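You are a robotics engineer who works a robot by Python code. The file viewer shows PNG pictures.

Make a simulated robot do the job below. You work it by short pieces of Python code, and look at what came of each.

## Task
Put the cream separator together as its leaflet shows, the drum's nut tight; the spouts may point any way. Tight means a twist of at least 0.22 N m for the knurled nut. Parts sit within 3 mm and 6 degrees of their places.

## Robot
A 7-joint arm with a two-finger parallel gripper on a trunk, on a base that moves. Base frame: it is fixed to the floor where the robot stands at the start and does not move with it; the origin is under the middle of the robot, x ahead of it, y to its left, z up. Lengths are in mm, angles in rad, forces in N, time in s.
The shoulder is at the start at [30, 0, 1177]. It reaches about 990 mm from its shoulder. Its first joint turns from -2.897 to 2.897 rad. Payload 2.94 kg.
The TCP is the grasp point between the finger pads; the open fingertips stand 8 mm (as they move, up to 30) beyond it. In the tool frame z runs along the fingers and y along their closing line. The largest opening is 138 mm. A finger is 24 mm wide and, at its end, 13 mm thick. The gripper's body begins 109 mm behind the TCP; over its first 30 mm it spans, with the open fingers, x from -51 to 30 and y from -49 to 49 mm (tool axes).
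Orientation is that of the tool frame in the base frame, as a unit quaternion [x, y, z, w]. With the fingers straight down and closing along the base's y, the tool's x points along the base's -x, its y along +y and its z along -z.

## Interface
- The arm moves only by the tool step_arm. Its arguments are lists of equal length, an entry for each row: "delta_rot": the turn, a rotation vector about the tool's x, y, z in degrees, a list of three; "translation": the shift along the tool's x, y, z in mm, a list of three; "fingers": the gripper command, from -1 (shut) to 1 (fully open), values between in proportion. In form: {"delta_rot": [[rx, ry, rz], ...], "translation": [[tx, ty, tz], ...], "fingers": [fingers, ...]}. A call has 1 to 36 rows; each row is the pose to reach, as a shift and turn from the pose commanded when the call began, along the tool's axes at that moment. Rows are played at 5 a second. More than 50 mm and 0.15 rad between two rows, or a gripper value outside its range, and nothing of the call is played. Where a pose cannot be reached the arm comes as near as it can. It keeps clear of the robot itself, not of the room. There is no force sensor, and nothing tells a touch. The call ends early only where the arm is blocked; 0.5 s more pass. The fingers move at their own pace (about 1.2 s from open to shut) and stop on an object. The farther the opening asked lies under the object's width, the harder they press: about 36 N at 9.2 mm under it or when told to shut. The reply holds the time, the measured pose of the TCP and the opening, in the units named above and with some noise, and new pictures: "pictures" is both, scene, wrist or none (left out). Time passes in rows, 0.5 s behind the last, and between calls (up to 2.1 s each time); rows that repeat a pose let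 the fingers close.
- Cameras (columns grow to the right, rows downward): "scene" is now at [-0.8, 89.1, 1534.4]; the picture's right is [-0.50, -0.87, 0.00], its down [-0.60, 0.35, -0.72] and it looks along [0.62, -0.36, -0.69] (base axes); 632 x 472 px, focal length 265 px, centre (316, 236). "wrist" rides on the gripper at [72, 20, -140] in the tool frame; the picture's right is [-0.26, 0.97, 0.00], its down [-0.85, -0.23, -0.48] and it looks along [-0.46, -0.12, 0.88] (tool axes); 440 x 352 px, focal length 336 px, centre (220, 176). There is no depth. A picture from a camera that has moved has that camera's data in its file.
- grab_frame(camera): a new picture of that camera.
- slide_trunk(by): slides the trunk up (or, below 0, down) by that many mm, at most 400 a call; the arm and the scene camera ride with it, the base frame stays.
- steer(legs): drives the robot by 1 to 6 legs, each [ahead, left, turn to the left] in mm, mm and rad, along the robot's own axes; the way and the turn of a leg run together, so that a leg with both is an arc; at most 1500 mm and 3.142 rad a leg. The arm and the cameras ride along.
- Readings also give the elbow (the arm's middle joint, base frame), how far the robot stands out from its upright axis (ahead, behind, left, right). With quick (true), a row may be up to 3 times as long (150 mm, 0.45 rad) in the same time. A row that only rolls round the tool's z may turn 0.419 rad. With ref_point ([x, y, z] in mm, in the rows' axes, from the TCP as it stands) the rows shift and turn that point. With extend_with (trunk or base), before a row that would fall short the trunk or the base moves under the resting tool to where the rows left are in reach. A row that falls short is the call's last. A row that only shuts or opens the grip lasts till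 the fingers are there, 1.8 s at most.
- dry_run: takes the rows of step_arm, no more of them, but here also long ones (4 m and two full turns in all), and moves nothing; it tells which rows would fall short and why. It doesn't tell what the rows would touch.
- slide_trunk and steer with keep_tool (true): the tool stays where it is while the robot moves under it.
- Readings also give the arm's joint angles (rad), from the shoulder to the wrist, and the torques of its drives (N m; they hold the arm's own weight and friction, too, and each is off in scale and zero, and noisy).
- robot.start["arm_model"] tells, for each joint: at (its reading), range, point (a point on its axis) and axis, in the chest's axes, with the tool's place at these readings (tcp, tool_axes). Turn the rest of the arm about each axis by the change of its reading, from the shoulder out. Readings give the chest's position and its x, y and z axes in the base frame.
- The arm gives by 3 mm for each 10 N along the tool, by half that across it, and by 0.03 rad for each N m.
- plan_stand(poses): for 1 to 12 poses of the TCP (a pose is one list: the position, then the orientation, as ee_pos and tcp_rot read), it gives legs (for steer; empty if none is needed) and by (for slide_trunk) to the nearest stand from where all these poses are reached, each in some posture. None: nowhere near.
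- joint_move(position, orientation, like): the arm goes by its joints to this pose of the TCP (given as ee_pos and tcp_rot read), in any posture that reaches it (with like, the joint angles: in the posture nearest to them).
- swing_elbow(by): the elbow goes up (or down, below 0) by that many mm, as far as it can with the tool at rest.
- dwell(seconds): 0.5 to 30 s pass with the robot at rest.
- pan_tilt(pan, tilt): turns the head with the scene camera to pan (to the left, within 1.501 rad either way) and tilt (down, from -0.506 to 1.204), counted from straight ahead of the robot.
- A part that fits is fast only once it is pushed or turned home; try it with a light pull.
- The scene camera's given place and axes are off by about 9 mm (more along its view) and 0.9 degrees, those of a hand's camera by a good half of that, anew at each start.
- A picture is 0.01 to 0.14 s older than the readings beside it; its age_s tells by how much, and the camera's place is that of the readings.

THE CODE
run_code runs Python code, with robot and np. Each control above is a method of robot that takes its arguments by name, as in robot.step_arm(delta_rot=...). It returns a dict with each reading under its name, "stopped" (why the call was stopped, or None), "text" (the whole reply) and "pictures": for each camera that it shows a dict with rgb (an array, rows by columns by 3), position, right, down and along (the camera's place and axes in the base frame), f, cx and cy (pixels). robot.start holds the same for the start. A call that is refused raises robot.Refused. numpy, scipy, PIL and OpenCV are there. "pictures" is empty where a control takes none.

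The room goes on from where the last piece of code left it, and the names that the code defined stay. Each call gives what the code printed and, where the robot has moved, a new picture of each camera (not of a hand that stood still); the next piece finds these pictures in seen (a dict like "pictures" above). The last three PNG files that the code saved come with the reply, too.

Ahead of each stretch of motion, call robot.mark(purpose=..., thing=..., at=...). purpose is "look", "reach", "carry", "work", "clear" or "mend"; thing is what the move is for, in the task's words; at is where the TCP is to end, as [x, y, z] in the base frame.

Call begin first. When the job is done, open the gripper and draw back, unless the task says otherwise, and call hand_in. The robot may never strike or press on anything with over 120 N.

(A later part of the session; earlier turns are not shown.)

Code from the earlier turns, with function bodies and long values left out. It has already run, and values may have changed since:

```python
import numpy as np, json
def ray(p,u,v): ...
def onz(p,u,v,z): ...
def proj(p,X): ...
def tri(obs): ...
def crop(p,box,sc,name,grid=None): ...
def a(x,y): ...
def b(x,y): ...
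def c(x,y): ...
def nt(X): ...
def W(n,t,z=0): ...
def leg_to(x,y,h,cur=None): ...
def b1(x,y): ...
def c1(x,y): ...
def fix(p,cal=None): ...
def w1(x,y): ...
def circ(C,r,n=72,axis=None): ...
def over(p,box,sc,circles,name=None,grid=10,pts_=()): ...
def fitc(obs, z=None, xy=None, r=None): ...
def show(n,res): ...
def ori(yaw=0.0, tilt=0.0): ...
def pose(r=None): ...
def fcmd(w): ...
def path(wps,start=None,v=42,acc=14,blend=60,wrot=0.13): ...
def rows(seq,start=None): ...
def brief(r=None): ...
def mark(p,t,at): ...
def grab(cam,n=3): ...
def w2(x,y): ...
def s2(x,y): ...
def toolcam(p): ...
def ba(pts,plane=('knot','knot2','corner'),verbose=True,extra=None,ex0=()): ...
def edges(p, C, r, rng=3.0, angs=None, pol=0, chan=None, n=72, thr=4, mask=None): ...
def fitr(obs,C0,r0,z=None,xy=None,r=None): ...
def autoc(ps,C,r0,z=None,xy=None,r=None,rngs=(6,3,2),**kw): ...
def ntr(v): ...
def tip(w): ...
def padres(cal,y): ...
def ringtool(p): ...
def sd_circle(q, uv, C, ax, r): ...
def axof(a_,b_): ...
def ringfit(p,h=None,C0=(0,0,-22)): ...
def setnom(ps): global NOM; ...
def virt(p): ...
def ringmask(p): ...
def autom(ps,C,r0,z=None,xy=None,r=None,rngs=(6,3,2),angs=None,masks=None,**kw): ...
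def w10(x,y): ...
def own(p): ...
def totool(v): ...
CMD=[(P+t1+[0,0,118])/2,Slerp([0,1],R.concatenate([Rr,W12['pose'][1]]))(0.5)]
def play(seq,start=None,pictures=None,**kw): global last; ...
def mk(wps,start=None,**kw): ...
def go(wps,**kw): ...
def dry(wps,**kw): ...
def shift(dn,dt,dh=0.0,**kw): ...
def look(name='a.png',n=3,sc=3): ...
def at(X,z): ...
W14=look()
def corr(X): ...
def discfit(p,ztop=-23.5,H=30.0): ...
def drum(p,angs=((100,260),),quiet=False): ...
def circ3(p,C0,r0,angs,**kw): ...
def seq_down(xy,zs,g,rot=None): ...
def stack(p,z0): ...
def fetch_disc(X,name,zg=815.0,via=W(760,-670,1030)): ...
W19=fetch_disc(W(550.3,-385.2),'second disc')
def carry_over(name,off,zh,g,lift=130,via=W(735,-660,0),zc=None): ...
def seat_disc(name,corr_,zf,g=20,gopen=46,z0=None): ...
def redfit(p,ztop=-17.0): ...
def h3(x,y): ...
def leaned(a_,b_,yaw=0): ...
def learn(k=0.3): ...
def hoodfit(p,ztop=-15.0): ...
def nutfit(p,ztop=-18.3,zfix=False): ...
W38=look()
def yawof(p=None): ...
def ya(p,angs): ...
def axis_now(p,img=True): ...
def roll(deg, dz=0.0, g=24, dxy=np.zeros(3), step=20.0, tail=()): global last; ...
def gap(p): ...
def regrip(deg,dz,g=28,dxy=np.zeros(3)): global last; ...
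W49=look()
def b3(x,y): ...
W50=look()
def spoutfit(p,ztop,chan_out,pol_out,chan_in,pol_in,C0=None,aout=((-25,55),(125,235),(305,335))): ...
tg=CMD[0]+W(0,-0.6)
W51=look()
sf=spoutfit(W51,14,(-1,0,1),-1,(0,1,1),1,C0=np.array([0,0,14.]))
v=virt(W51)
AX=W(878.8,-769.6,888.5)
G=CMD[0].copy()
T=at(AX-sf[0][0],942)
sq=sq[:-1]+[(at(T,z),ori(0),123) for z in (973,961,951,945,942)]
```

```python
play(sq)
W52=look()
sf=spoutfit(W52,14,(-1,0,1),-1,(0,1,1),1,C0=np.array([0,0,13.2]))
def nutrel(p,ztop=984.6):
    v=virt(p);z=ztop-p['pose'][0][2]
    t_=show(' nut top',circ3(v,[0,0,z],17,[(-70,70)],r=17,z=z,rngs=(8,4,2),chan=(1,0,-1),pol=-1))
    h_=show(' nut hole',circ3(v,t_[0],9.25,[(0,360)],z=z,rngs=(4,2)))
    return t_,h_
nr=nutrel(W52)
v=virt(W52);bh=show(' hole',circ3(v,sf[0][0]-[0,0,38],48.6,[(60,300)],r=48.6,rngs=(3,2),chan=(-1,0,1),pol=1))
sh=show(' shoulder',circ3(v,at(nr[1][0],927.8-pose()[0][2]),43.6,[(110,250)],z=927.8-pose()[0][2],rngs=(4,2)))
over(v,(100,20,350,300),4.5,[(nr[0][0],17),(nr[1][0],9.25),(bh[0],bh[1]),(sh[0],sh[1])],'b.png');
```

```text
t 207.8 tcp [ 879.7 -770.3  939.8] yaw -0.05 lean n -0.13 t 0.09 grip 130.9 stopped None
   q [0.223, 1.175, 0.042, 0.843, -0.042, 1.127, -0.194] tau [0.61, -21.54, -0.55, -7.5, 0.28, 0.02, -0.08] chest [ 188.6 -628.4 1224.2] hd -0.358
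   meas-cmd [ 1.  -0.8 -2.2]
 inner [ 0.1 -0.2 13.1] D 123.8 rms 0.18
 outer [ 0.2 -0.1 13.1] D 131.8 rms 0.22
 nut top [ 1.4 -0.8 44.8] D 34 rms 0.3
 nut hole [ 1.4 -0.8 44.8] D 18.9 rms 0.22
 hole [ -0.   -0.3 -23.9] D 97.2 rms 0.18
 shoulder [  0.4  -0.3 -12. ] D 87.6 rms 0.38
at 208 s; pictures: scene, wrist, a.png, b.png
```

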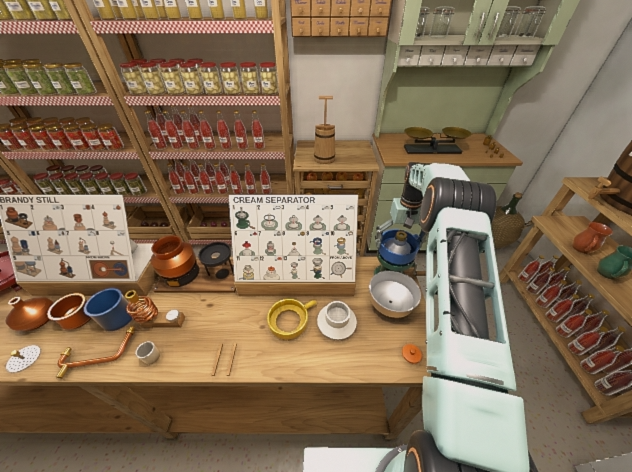

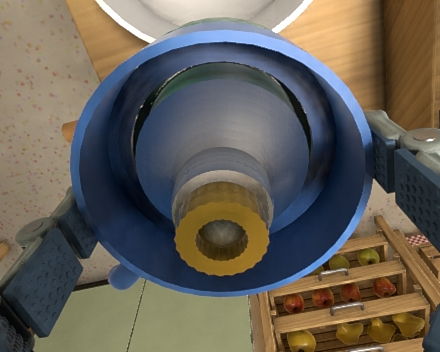

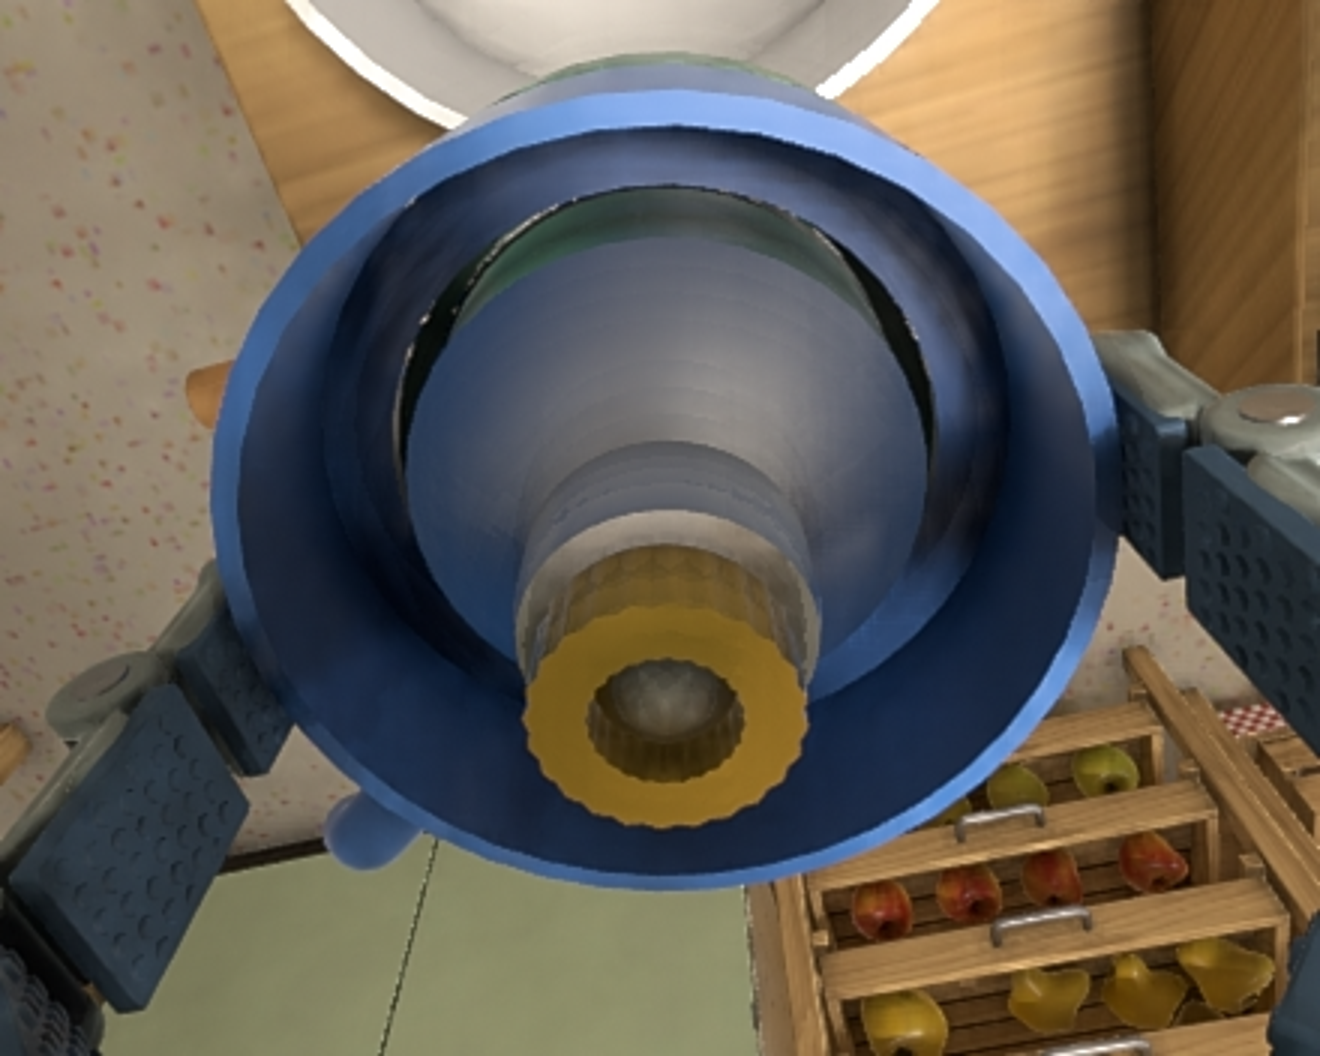

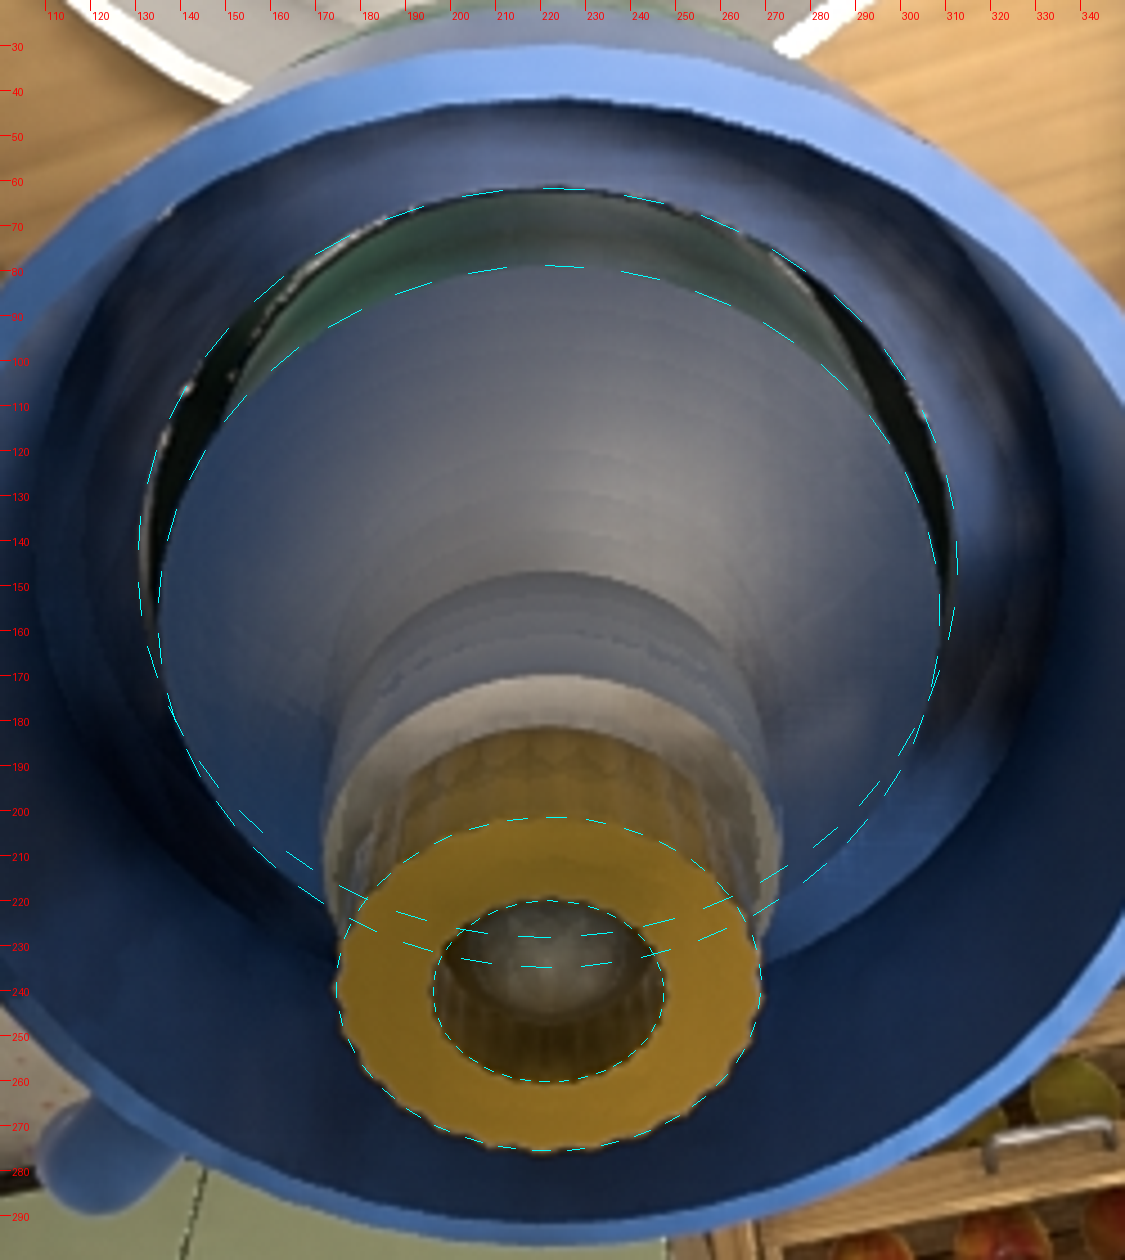

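```python
tg=CMD[0]+W(0.7,-0.4)
mark('carry','blue spout',at(tg,926))
play(seq_down(tg,[939.5,936,933,930,927.5],123))
W53=look()
sf=spoutfit(W53,14,(-1,0,1),-1,(0,1,1),1,C0=np.array([0,0,13.2]));nr=nutrel(W53)
```

```text
t 209.2 tcp [ 878.4 -770.5  925.9] yaw -0.05 lean n -0.27 t 0.19 grip 130.9 stopped None
   q [0.223, 1.196, 0.042, 0.84, -0.042, 1.11, -0.194] tau [0.16, -20.87, -0.87, -7.16, 0.28, 0.03, -0.01] chest [ 188.5 -628.5 1224.2] hd -0.358
   meas-cmd [-1.  -0.7 -1.6]
 inner [ 0.1 -0.3 13.1] D 123.8 rms 0.17
 outer [ 0.2 -0.1 13.1] D 131.8 rms 0.32
 nut top [ 0.7 -0.2 58.7] D 34 rms 0.57
 nut hole [ 1.1 -0.3 58.7] D 18.8 rms 0.24
at 209 s; pictures: scene, wrist, a.png, b.png
```

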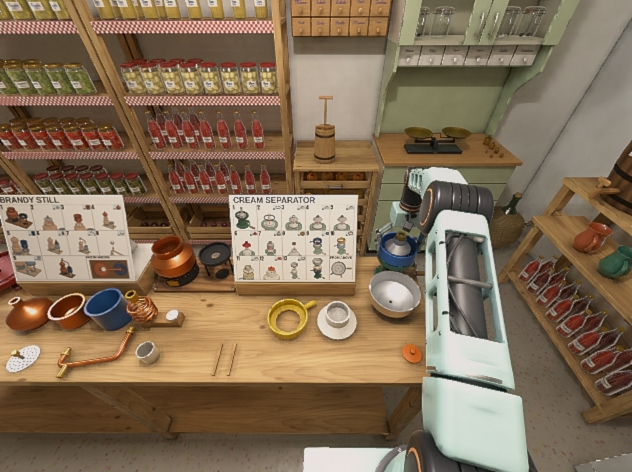

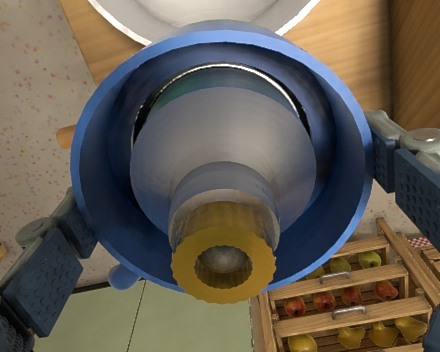

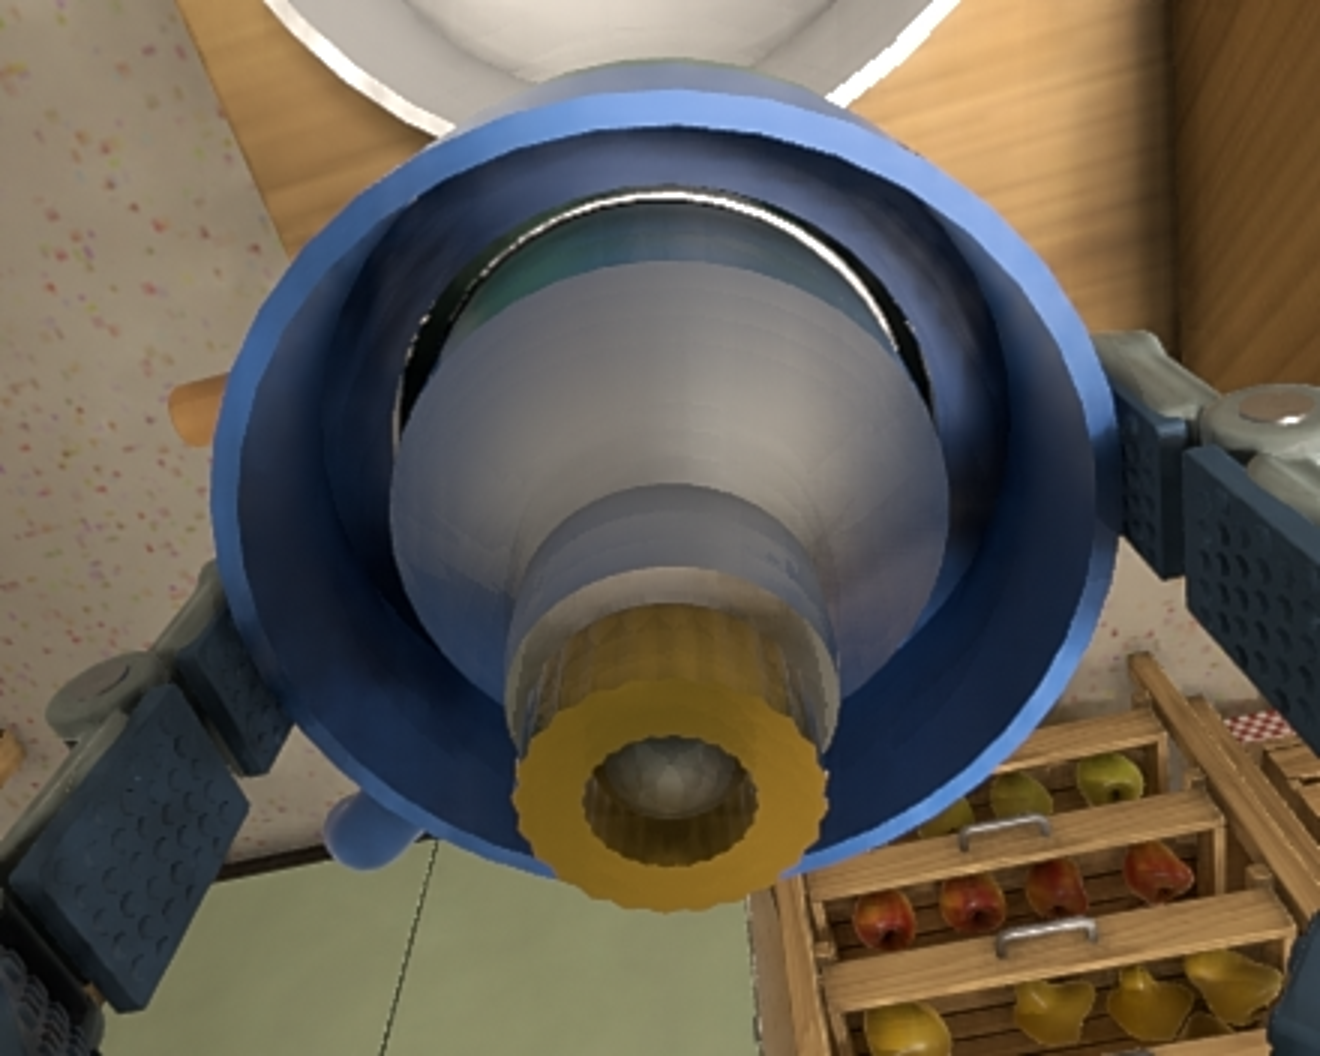

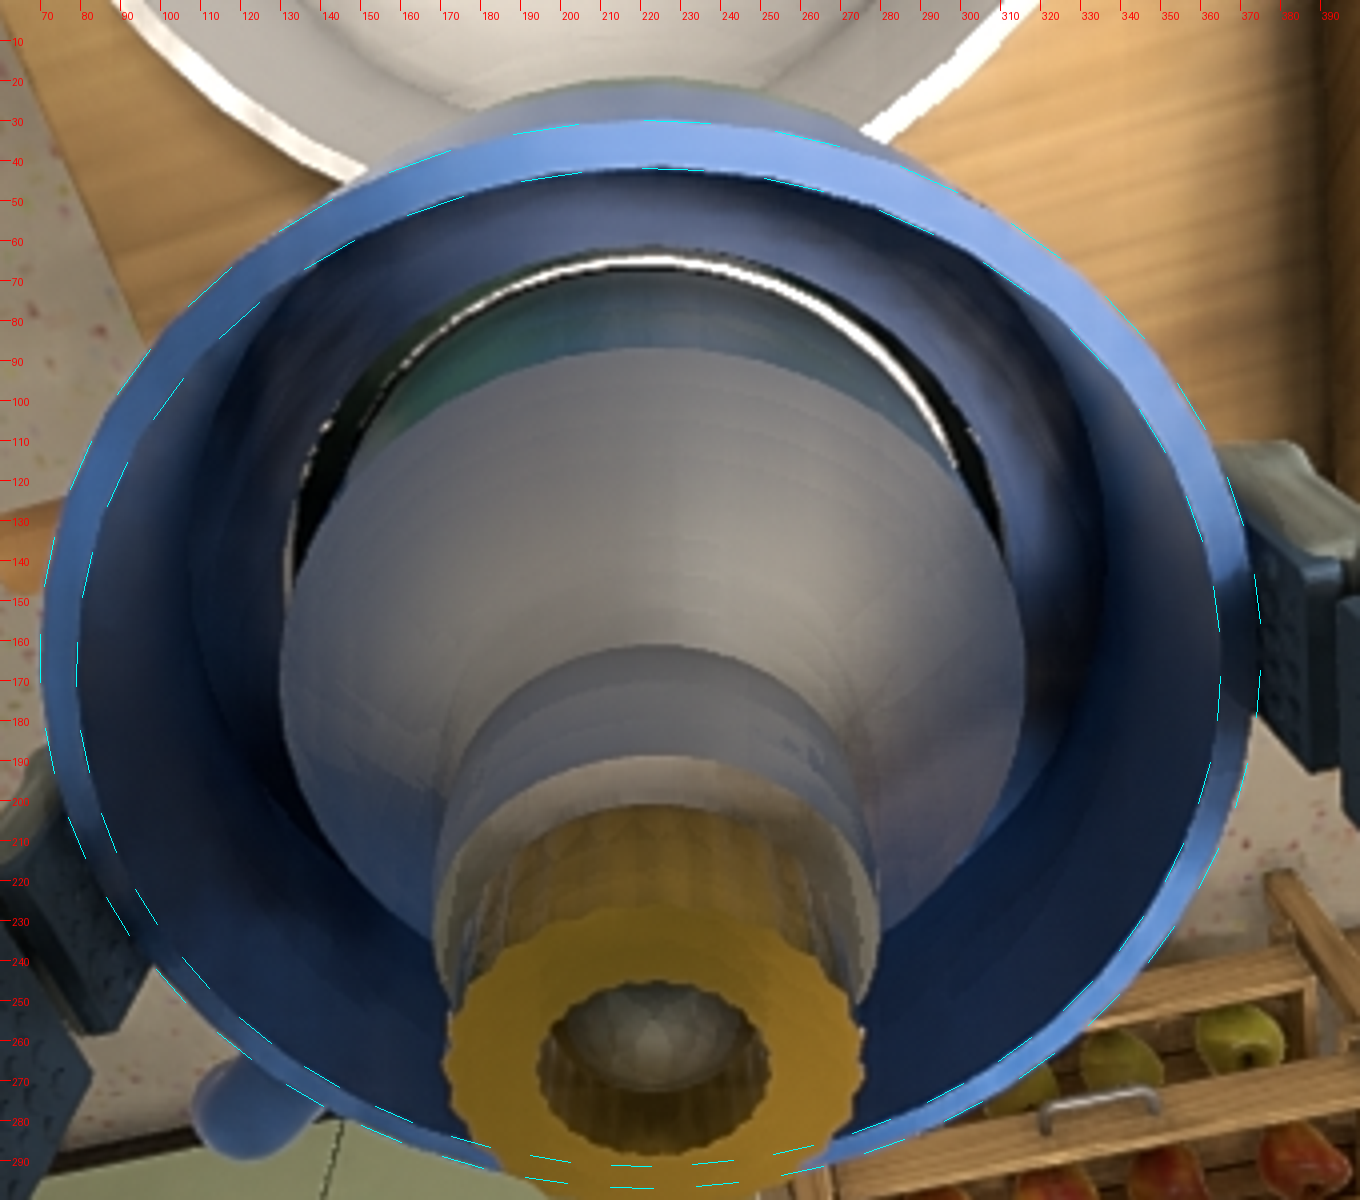

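```python
mark('work','blue spout',at(tg,924.5))
play(seq_down(tg,[926,924.3],123))
W54=look();nr=nutrel(W54)
```

```text
t 209.9 tcp [ 878.3 -770.8  923.7] yaw -0.05 lean n -0.27 t 0.19 grip 130.9 stopped None
   q [0.225, 1.201, 0.042, 0.838, -0.042, 1.108, -0.195] tau [0.26, -20.59, -0.5, -7.95, 0.27, 0.08, -0.07] chest [ 188.5 -628.5 1224.2] hd -0.358
   meas-cmd [-1.1 -1.  -0.6]
 nut top [ 1.   0.8 60.9] D 34 rms 0.52
 nut hole [ 1.3  0.8 60.9] D 18.9 rms 0.23
at 210 s; pictures: scene, wrist, a.png
```

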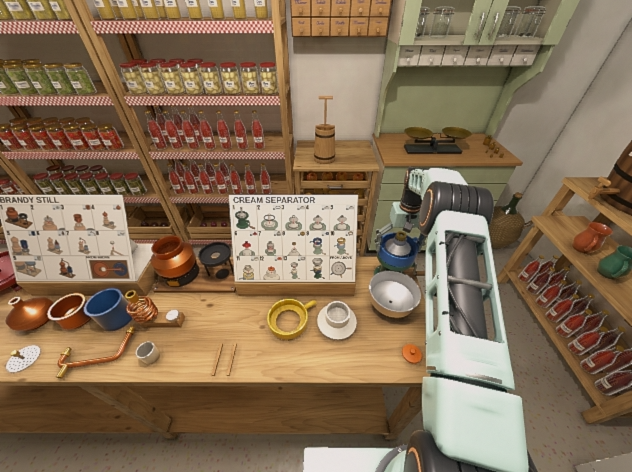

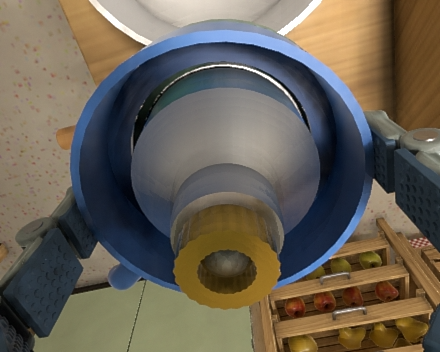

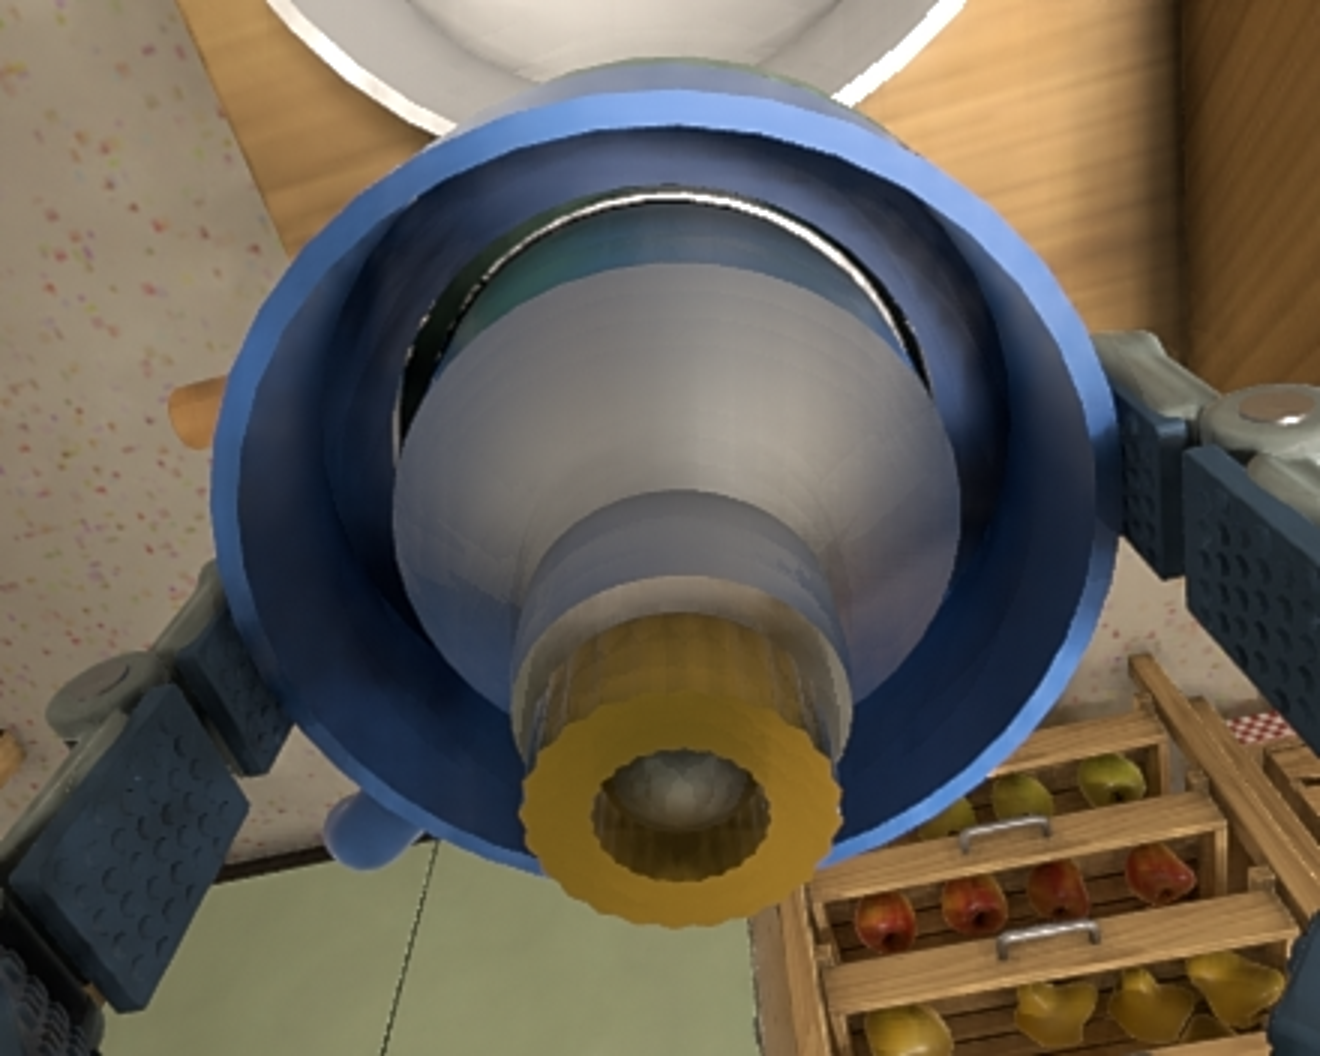

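```python
tg=tg+W(0.3,0.9)
mark('work','blue spout',at(tg,921))
play(seq_down(tg,[922.5,920.8],123))
W55=look();nr=nutrel(W55);sf=spoutfit(W55,14,(-1,0,1),-1,(0,1,1),1,C0=np.array([0,0,13.2]))
```

```text
t 210.7 tcp [ 880.4 -769.4  923.2] yaw -0.05 lean n -0.25 t 0.07 grip 130.9 stopped None
   q [0.222, 1.206, 0.04, 0.833, -0.044, 1.107, -0.192] tau [0.36, -18.53, -0.58, -7.22, 0.26, 0.11, -0.02] chest [ 188.2 -628.4 1224.2] hd -0.36
   meas-cmd [ 0.8 -0.5  2.4]
 nut top [ 2.5 -1.4 61.4] D 34 rms 0.46
 nut hole [ 2.4 -1.4 61.4] D 19.3 rms 0.3
 inner [ 0.1 -0.3 13.1] D 123.8 rms 0.2
 outer [ 0.3 -0.2 13.1] D 131.8 rms 0.28
at 211 s; pictures: scene, wrist, a.png, b.png
```

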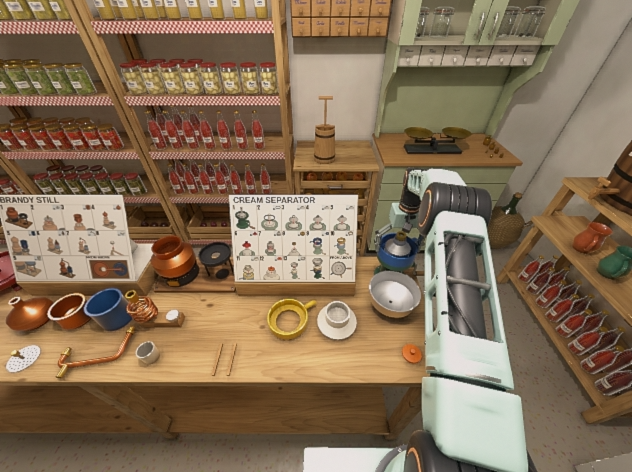

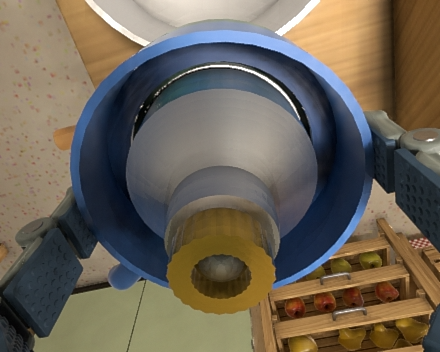

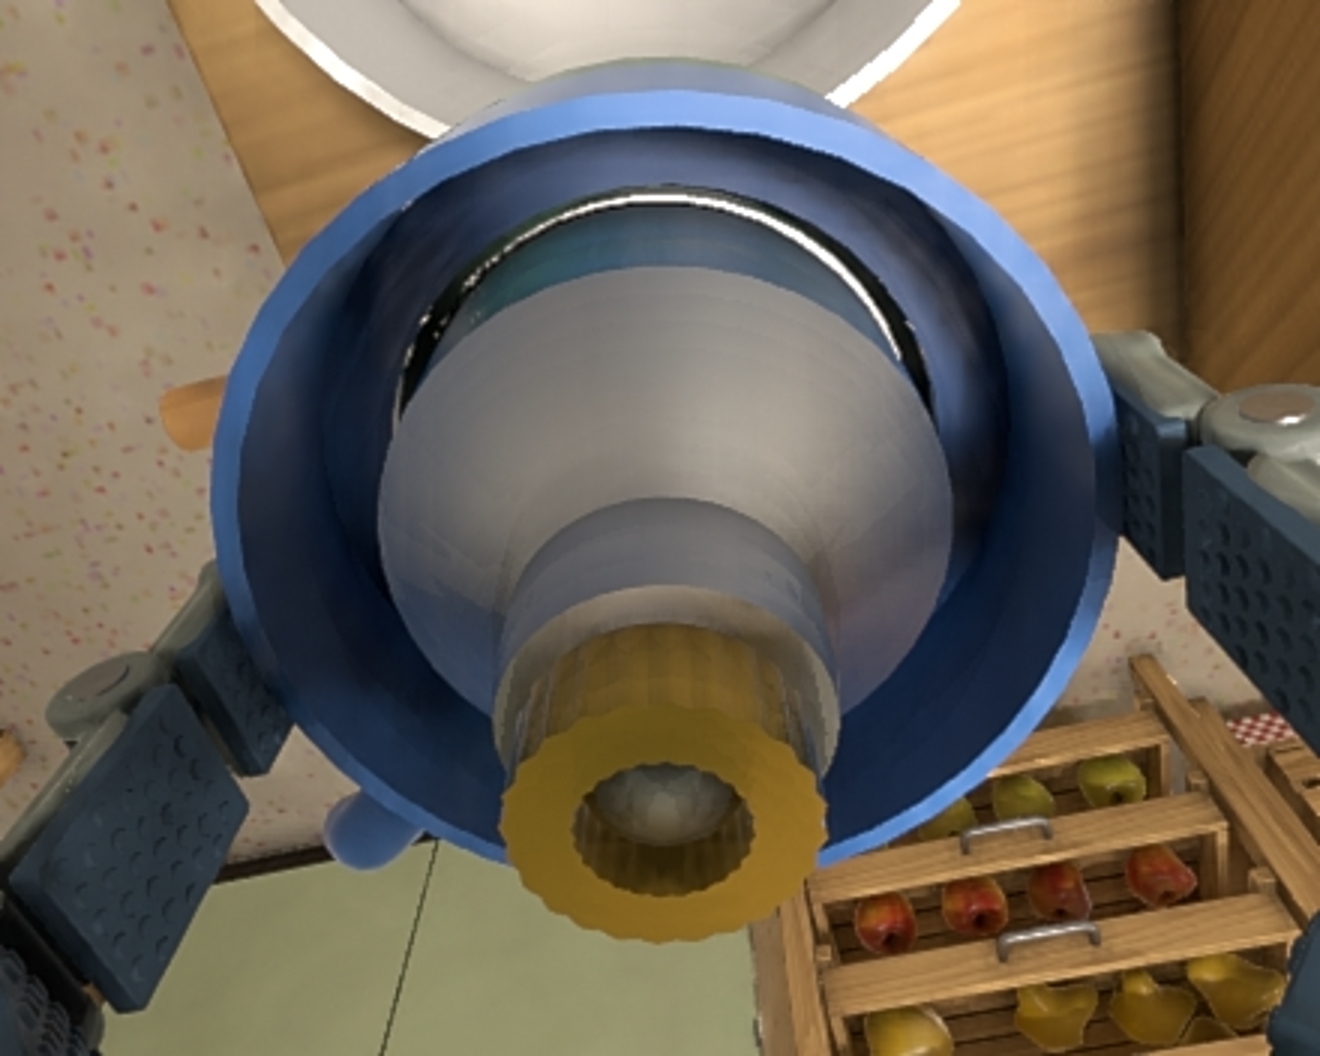

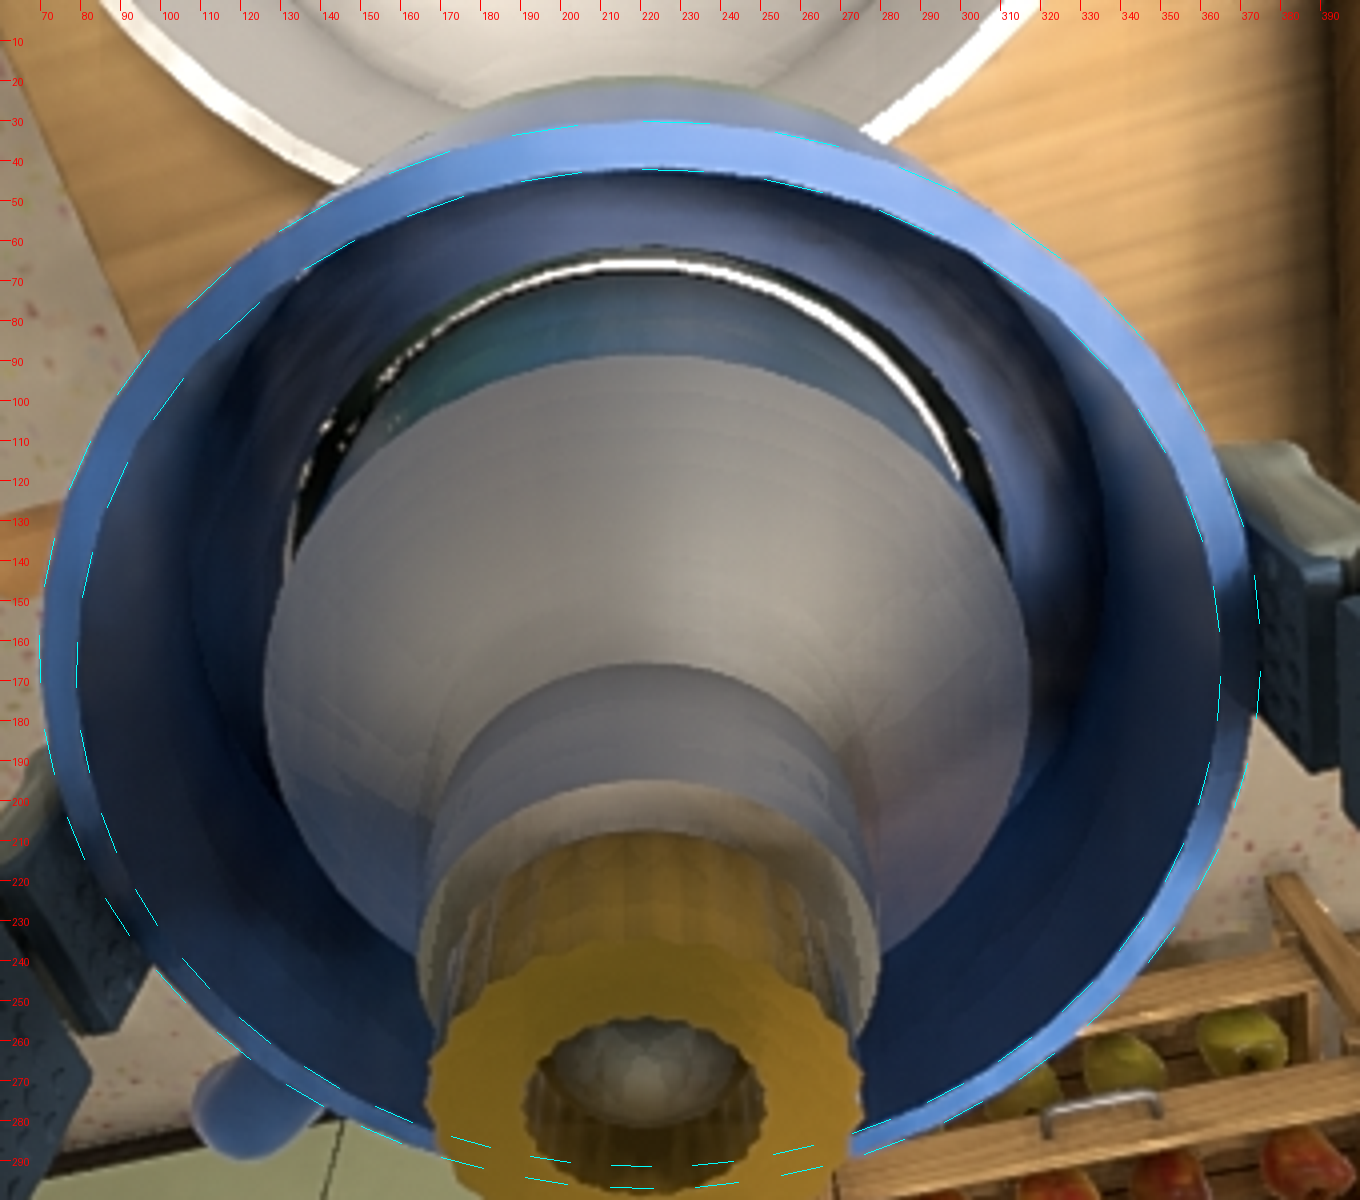

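```python
yi=show('yellow inner',autom([W19,W14,W49,W38],W(678,-389,803),61.9,r=61.9,rngs=(6,3,2),chan=(0,1,0),pol=1,angs=[[(230,290)],[(270,330)],[(80,130)],[(230,300)]]))
yo=show('yellow inner b',fitc([(W19,[(160+x/6,210+y/6) for x,y in [(114,700),(160,545),(350,382),(550,315),(720,300)]]),(W38,[(140+x/8,220+y/8) for x,y in [(175,727),(300,738),(420,795),(485,885),(498,940),(450,1020)]])],r=61.9))
YL=yo[0]
p0=CMD[0].copy()
mark('clear','blue spout',at(p0,1015))
play([(p0+[0,0,2],ori(0),130),(p0+[0,0,2.5],ori(0),138),(p0+[0,0,8],ori(0),138),(p0+[0,0,22],ori(0),138),(p0+[0,0,44],ori(0),138),(p0+[0,0,70],ori(0),138),(p0+[0,0,90],ori(0),138)])
W56=look()
o=own(W56)
bt=show('blue top',circ3(o,at(AX,935),61.9,[(0,360)],r=61.9,rngs=(6,3,2),chan=(0,1,1),pol=1))
nh=show('nut hole',circ3(o,at(AX,984.6),9.35,[(0,360)],z=984.6,rngs=(5,2)))
```

```text
yellow inner [ 676.4 -384.9  805.2] D 123.8 rms 0.49
yellow inner b [ 677.9 -385.3  805.2] D 123.8 rms 0.49
t 212.6 tcp [ 877.3 -769.3 1011.9] yaw -0.05 lean n -0.13 t 0.09 grip 137.9 stopped None
   q [0.223, 1.08, 0.042, 0.817, -0.04, 1.246, -0.195] tau [0.21, -19.72, -0.3, -7.92, 0.3, 0.17, -0.04] chest [ 188.3 -628.4 1224.2] hd -0.358
   meas-cmd [-2.4 -0.4  1.1]
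blue top [ 877.4 -768.1  934.5] D 123.8 rms 0.13
nut hole [ 877.8 -768.7  984.6] D 18.7 rms 0.12
at 213 s; pictures: scene, wrist, a.png
```

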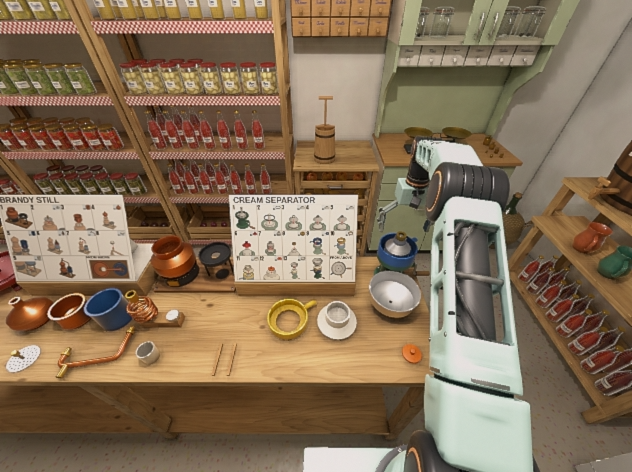

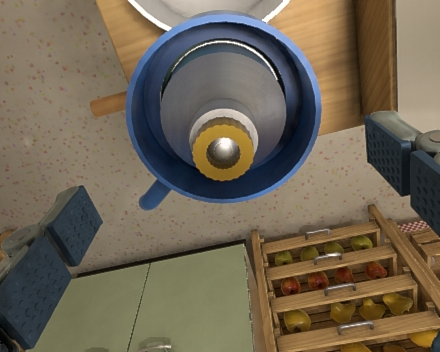

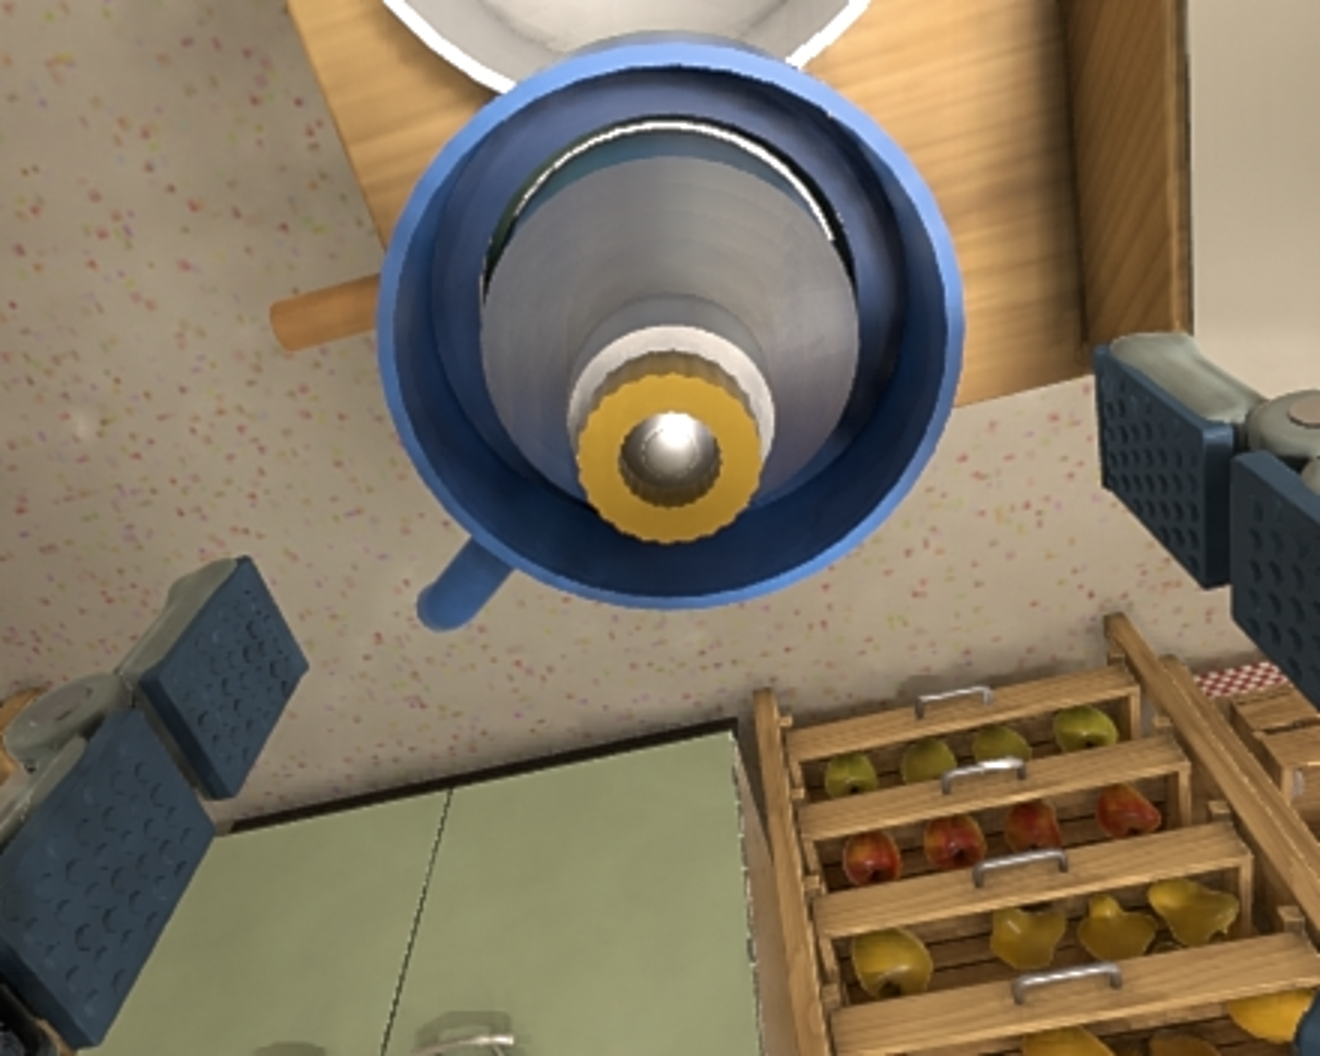

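```python
YL=W(677.2,-385.1,805.2)
mark('reach','yellow spout',at(YL,792))
go([(W(730,-740,1018),ori(0),138),(W(680,-430,930),ori(0)),(at(YL,870),ori(0)),(at(YL,821),ori(0))],v=44,acc=10,blend=70)
W57=look()
sf=spoutfit(W57,-15,(1,1,-2),-1,(1,1,0),1)
```

```text
t 216.3 tcp [ 676.7 -385.3  820.2] yaw -0.05 lean n -0.25 t 0.07 grip 137.9 stopped None
   q [-0.471, 1.014, 0.023, 1.637, -0.038, 0.494, 0.515] tau [0.78, -17.04, -0.4, -3.7, 0.25, 0.04, -0.07] chest [ 188.5 -628.4 1224.2] hd -0.358
   meas-cmd [-0.5 -0.2 -0.8]
 inner [  2.5   1.7 -17.9] D 123.8 rms 0.14
 outer [  2.6   1.7 -17.9] D 132.0 rms 0.19
at 216 s; pictures: scene, wrist, a.png, b.png
```

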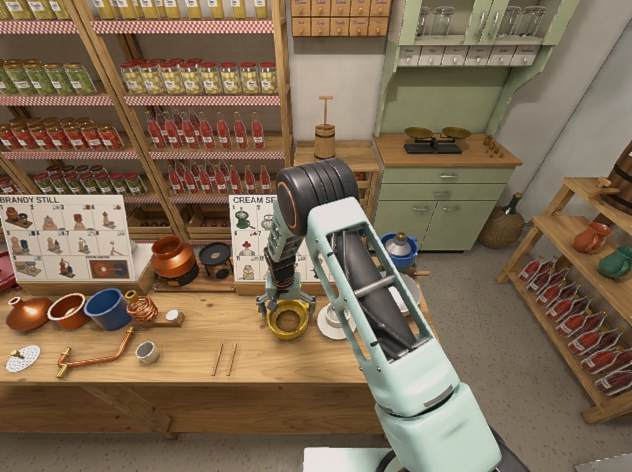

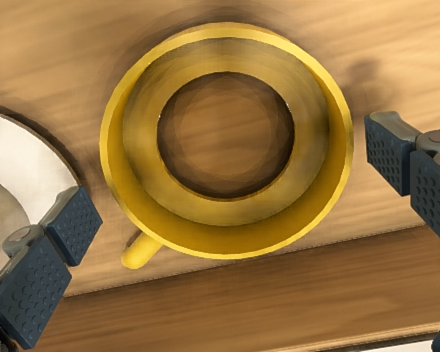

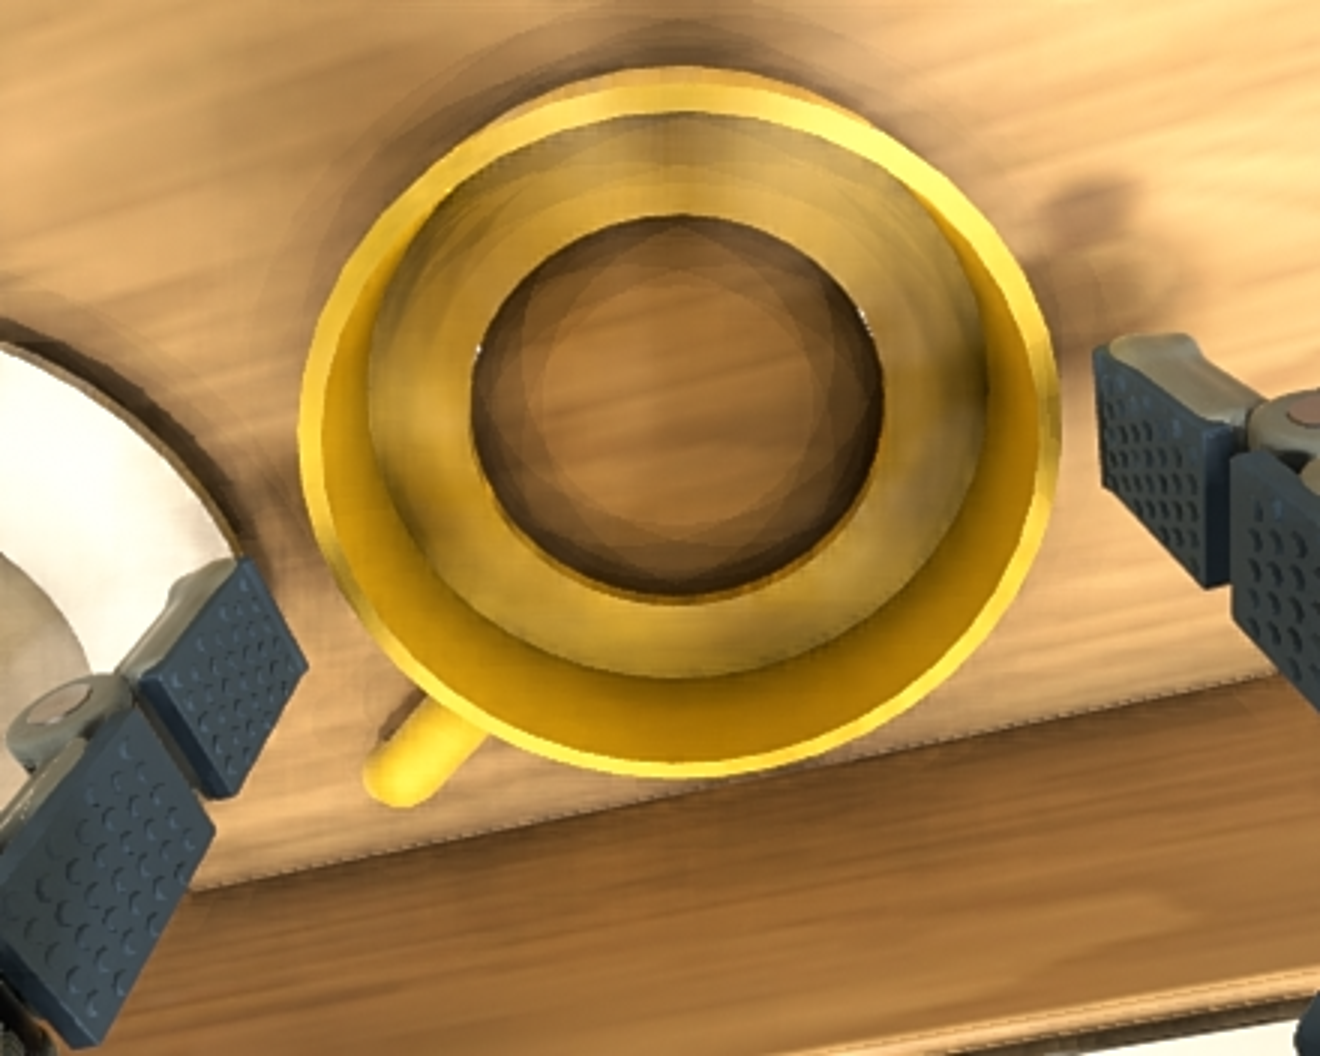

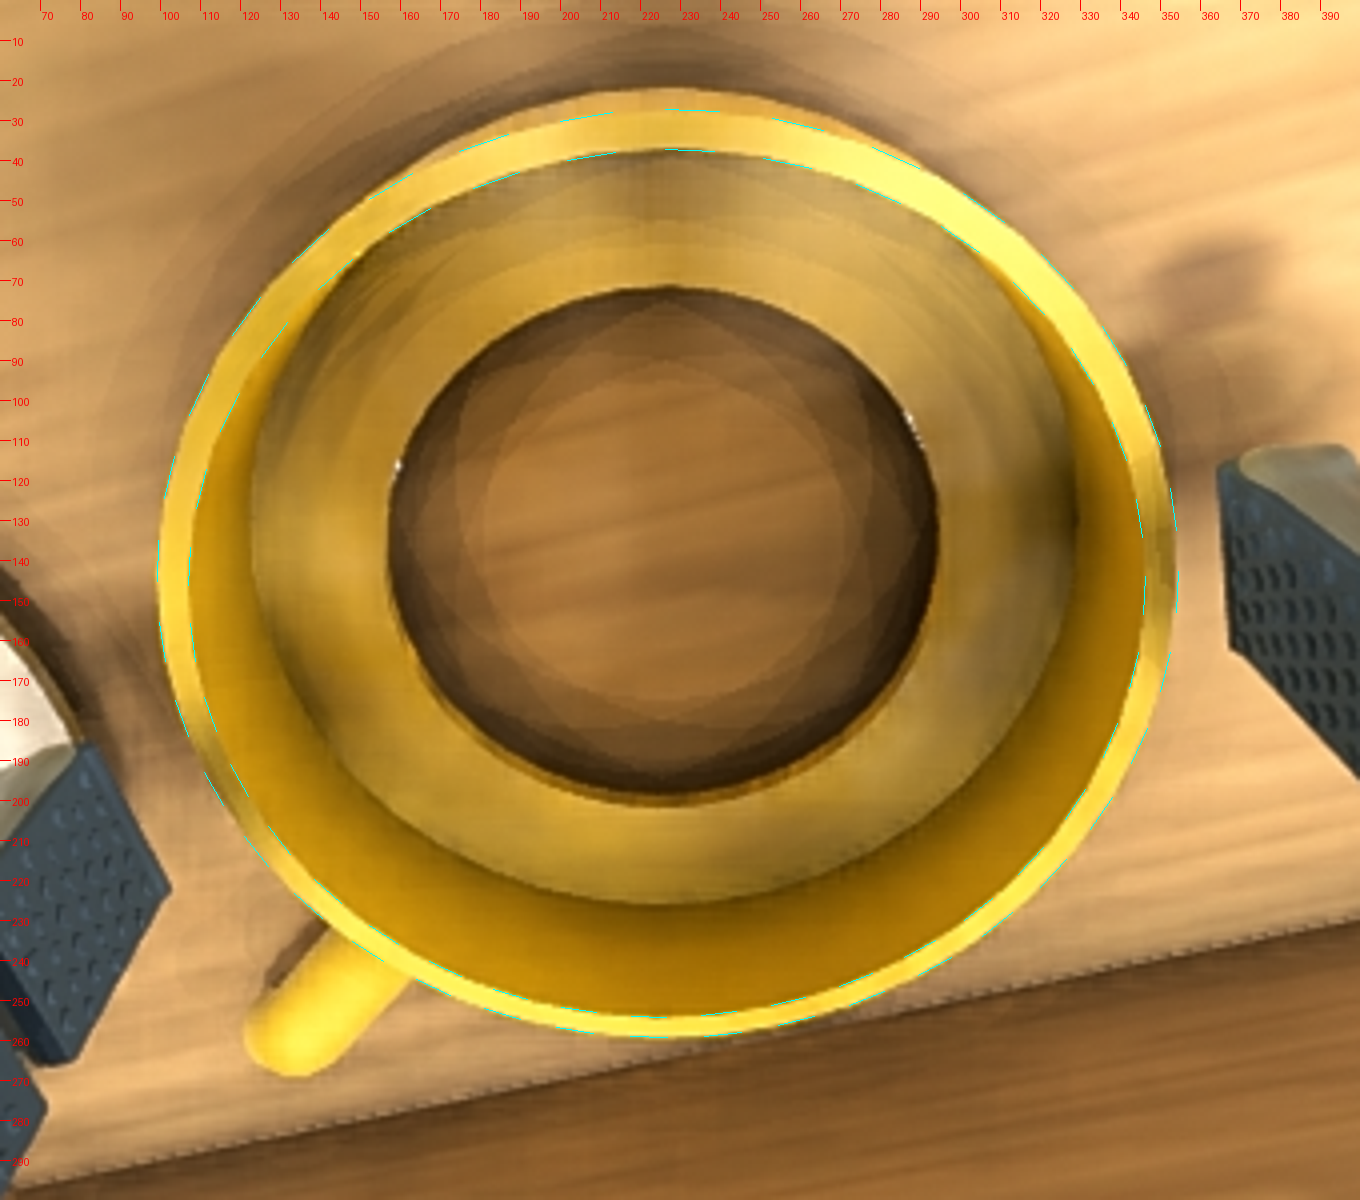

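```python
tg=CMD[0]+W(1.6,1.9)
mark('reach','yellow spout',at(tg,791))
play([(at(tg,z),ori(0),g) for z,g in ((818,138),(812,138),(804,138),(797,138),(792.5,138),(791.3,138),(791.3,130),(791.3,123),(791.3,123))])
W58=look()
sf=spoutfit(W58,12,(1,1,-2),-1,(1,1,0),1,C0=np.array([0,0,12.]))
v=virt(W58);yh=show(' hole',circ3(v,sf[0][0]-[0,0,27],41,[(0,360)],xy=sf[0][0][:2],rngs=(8,4,2),chan=(1,1,0),pol=1))
```

```text
t 218.8 tcp [ 677.6 -383.9  791.6] yaw 0.06 lean n -0.09 t -0.13 grip 130.8 stopped None
   q [-0.478, 1.089, 0.019, 1.59, -0.038, 0.468, 0.517] tau [-0.7, -16.72, -1.16, -4.14, 0.27, 0.01, 0.07] chest [ 188.3 -628.4 1224.2] hd -0.358
   meas-cmd [-1.2 -0.7  0.3]
 inner [ 0.9 -0.2 11.7] D 123.8 rms 0.17
 outer [ 1.1 -0.2 11.7] D 132.0 rms 0.3
 hole [  0.9  -0.2 -19.4] D 82.6 rms 0.38
at 219 s; pictures: scene, wrist, a.png, b.png
```

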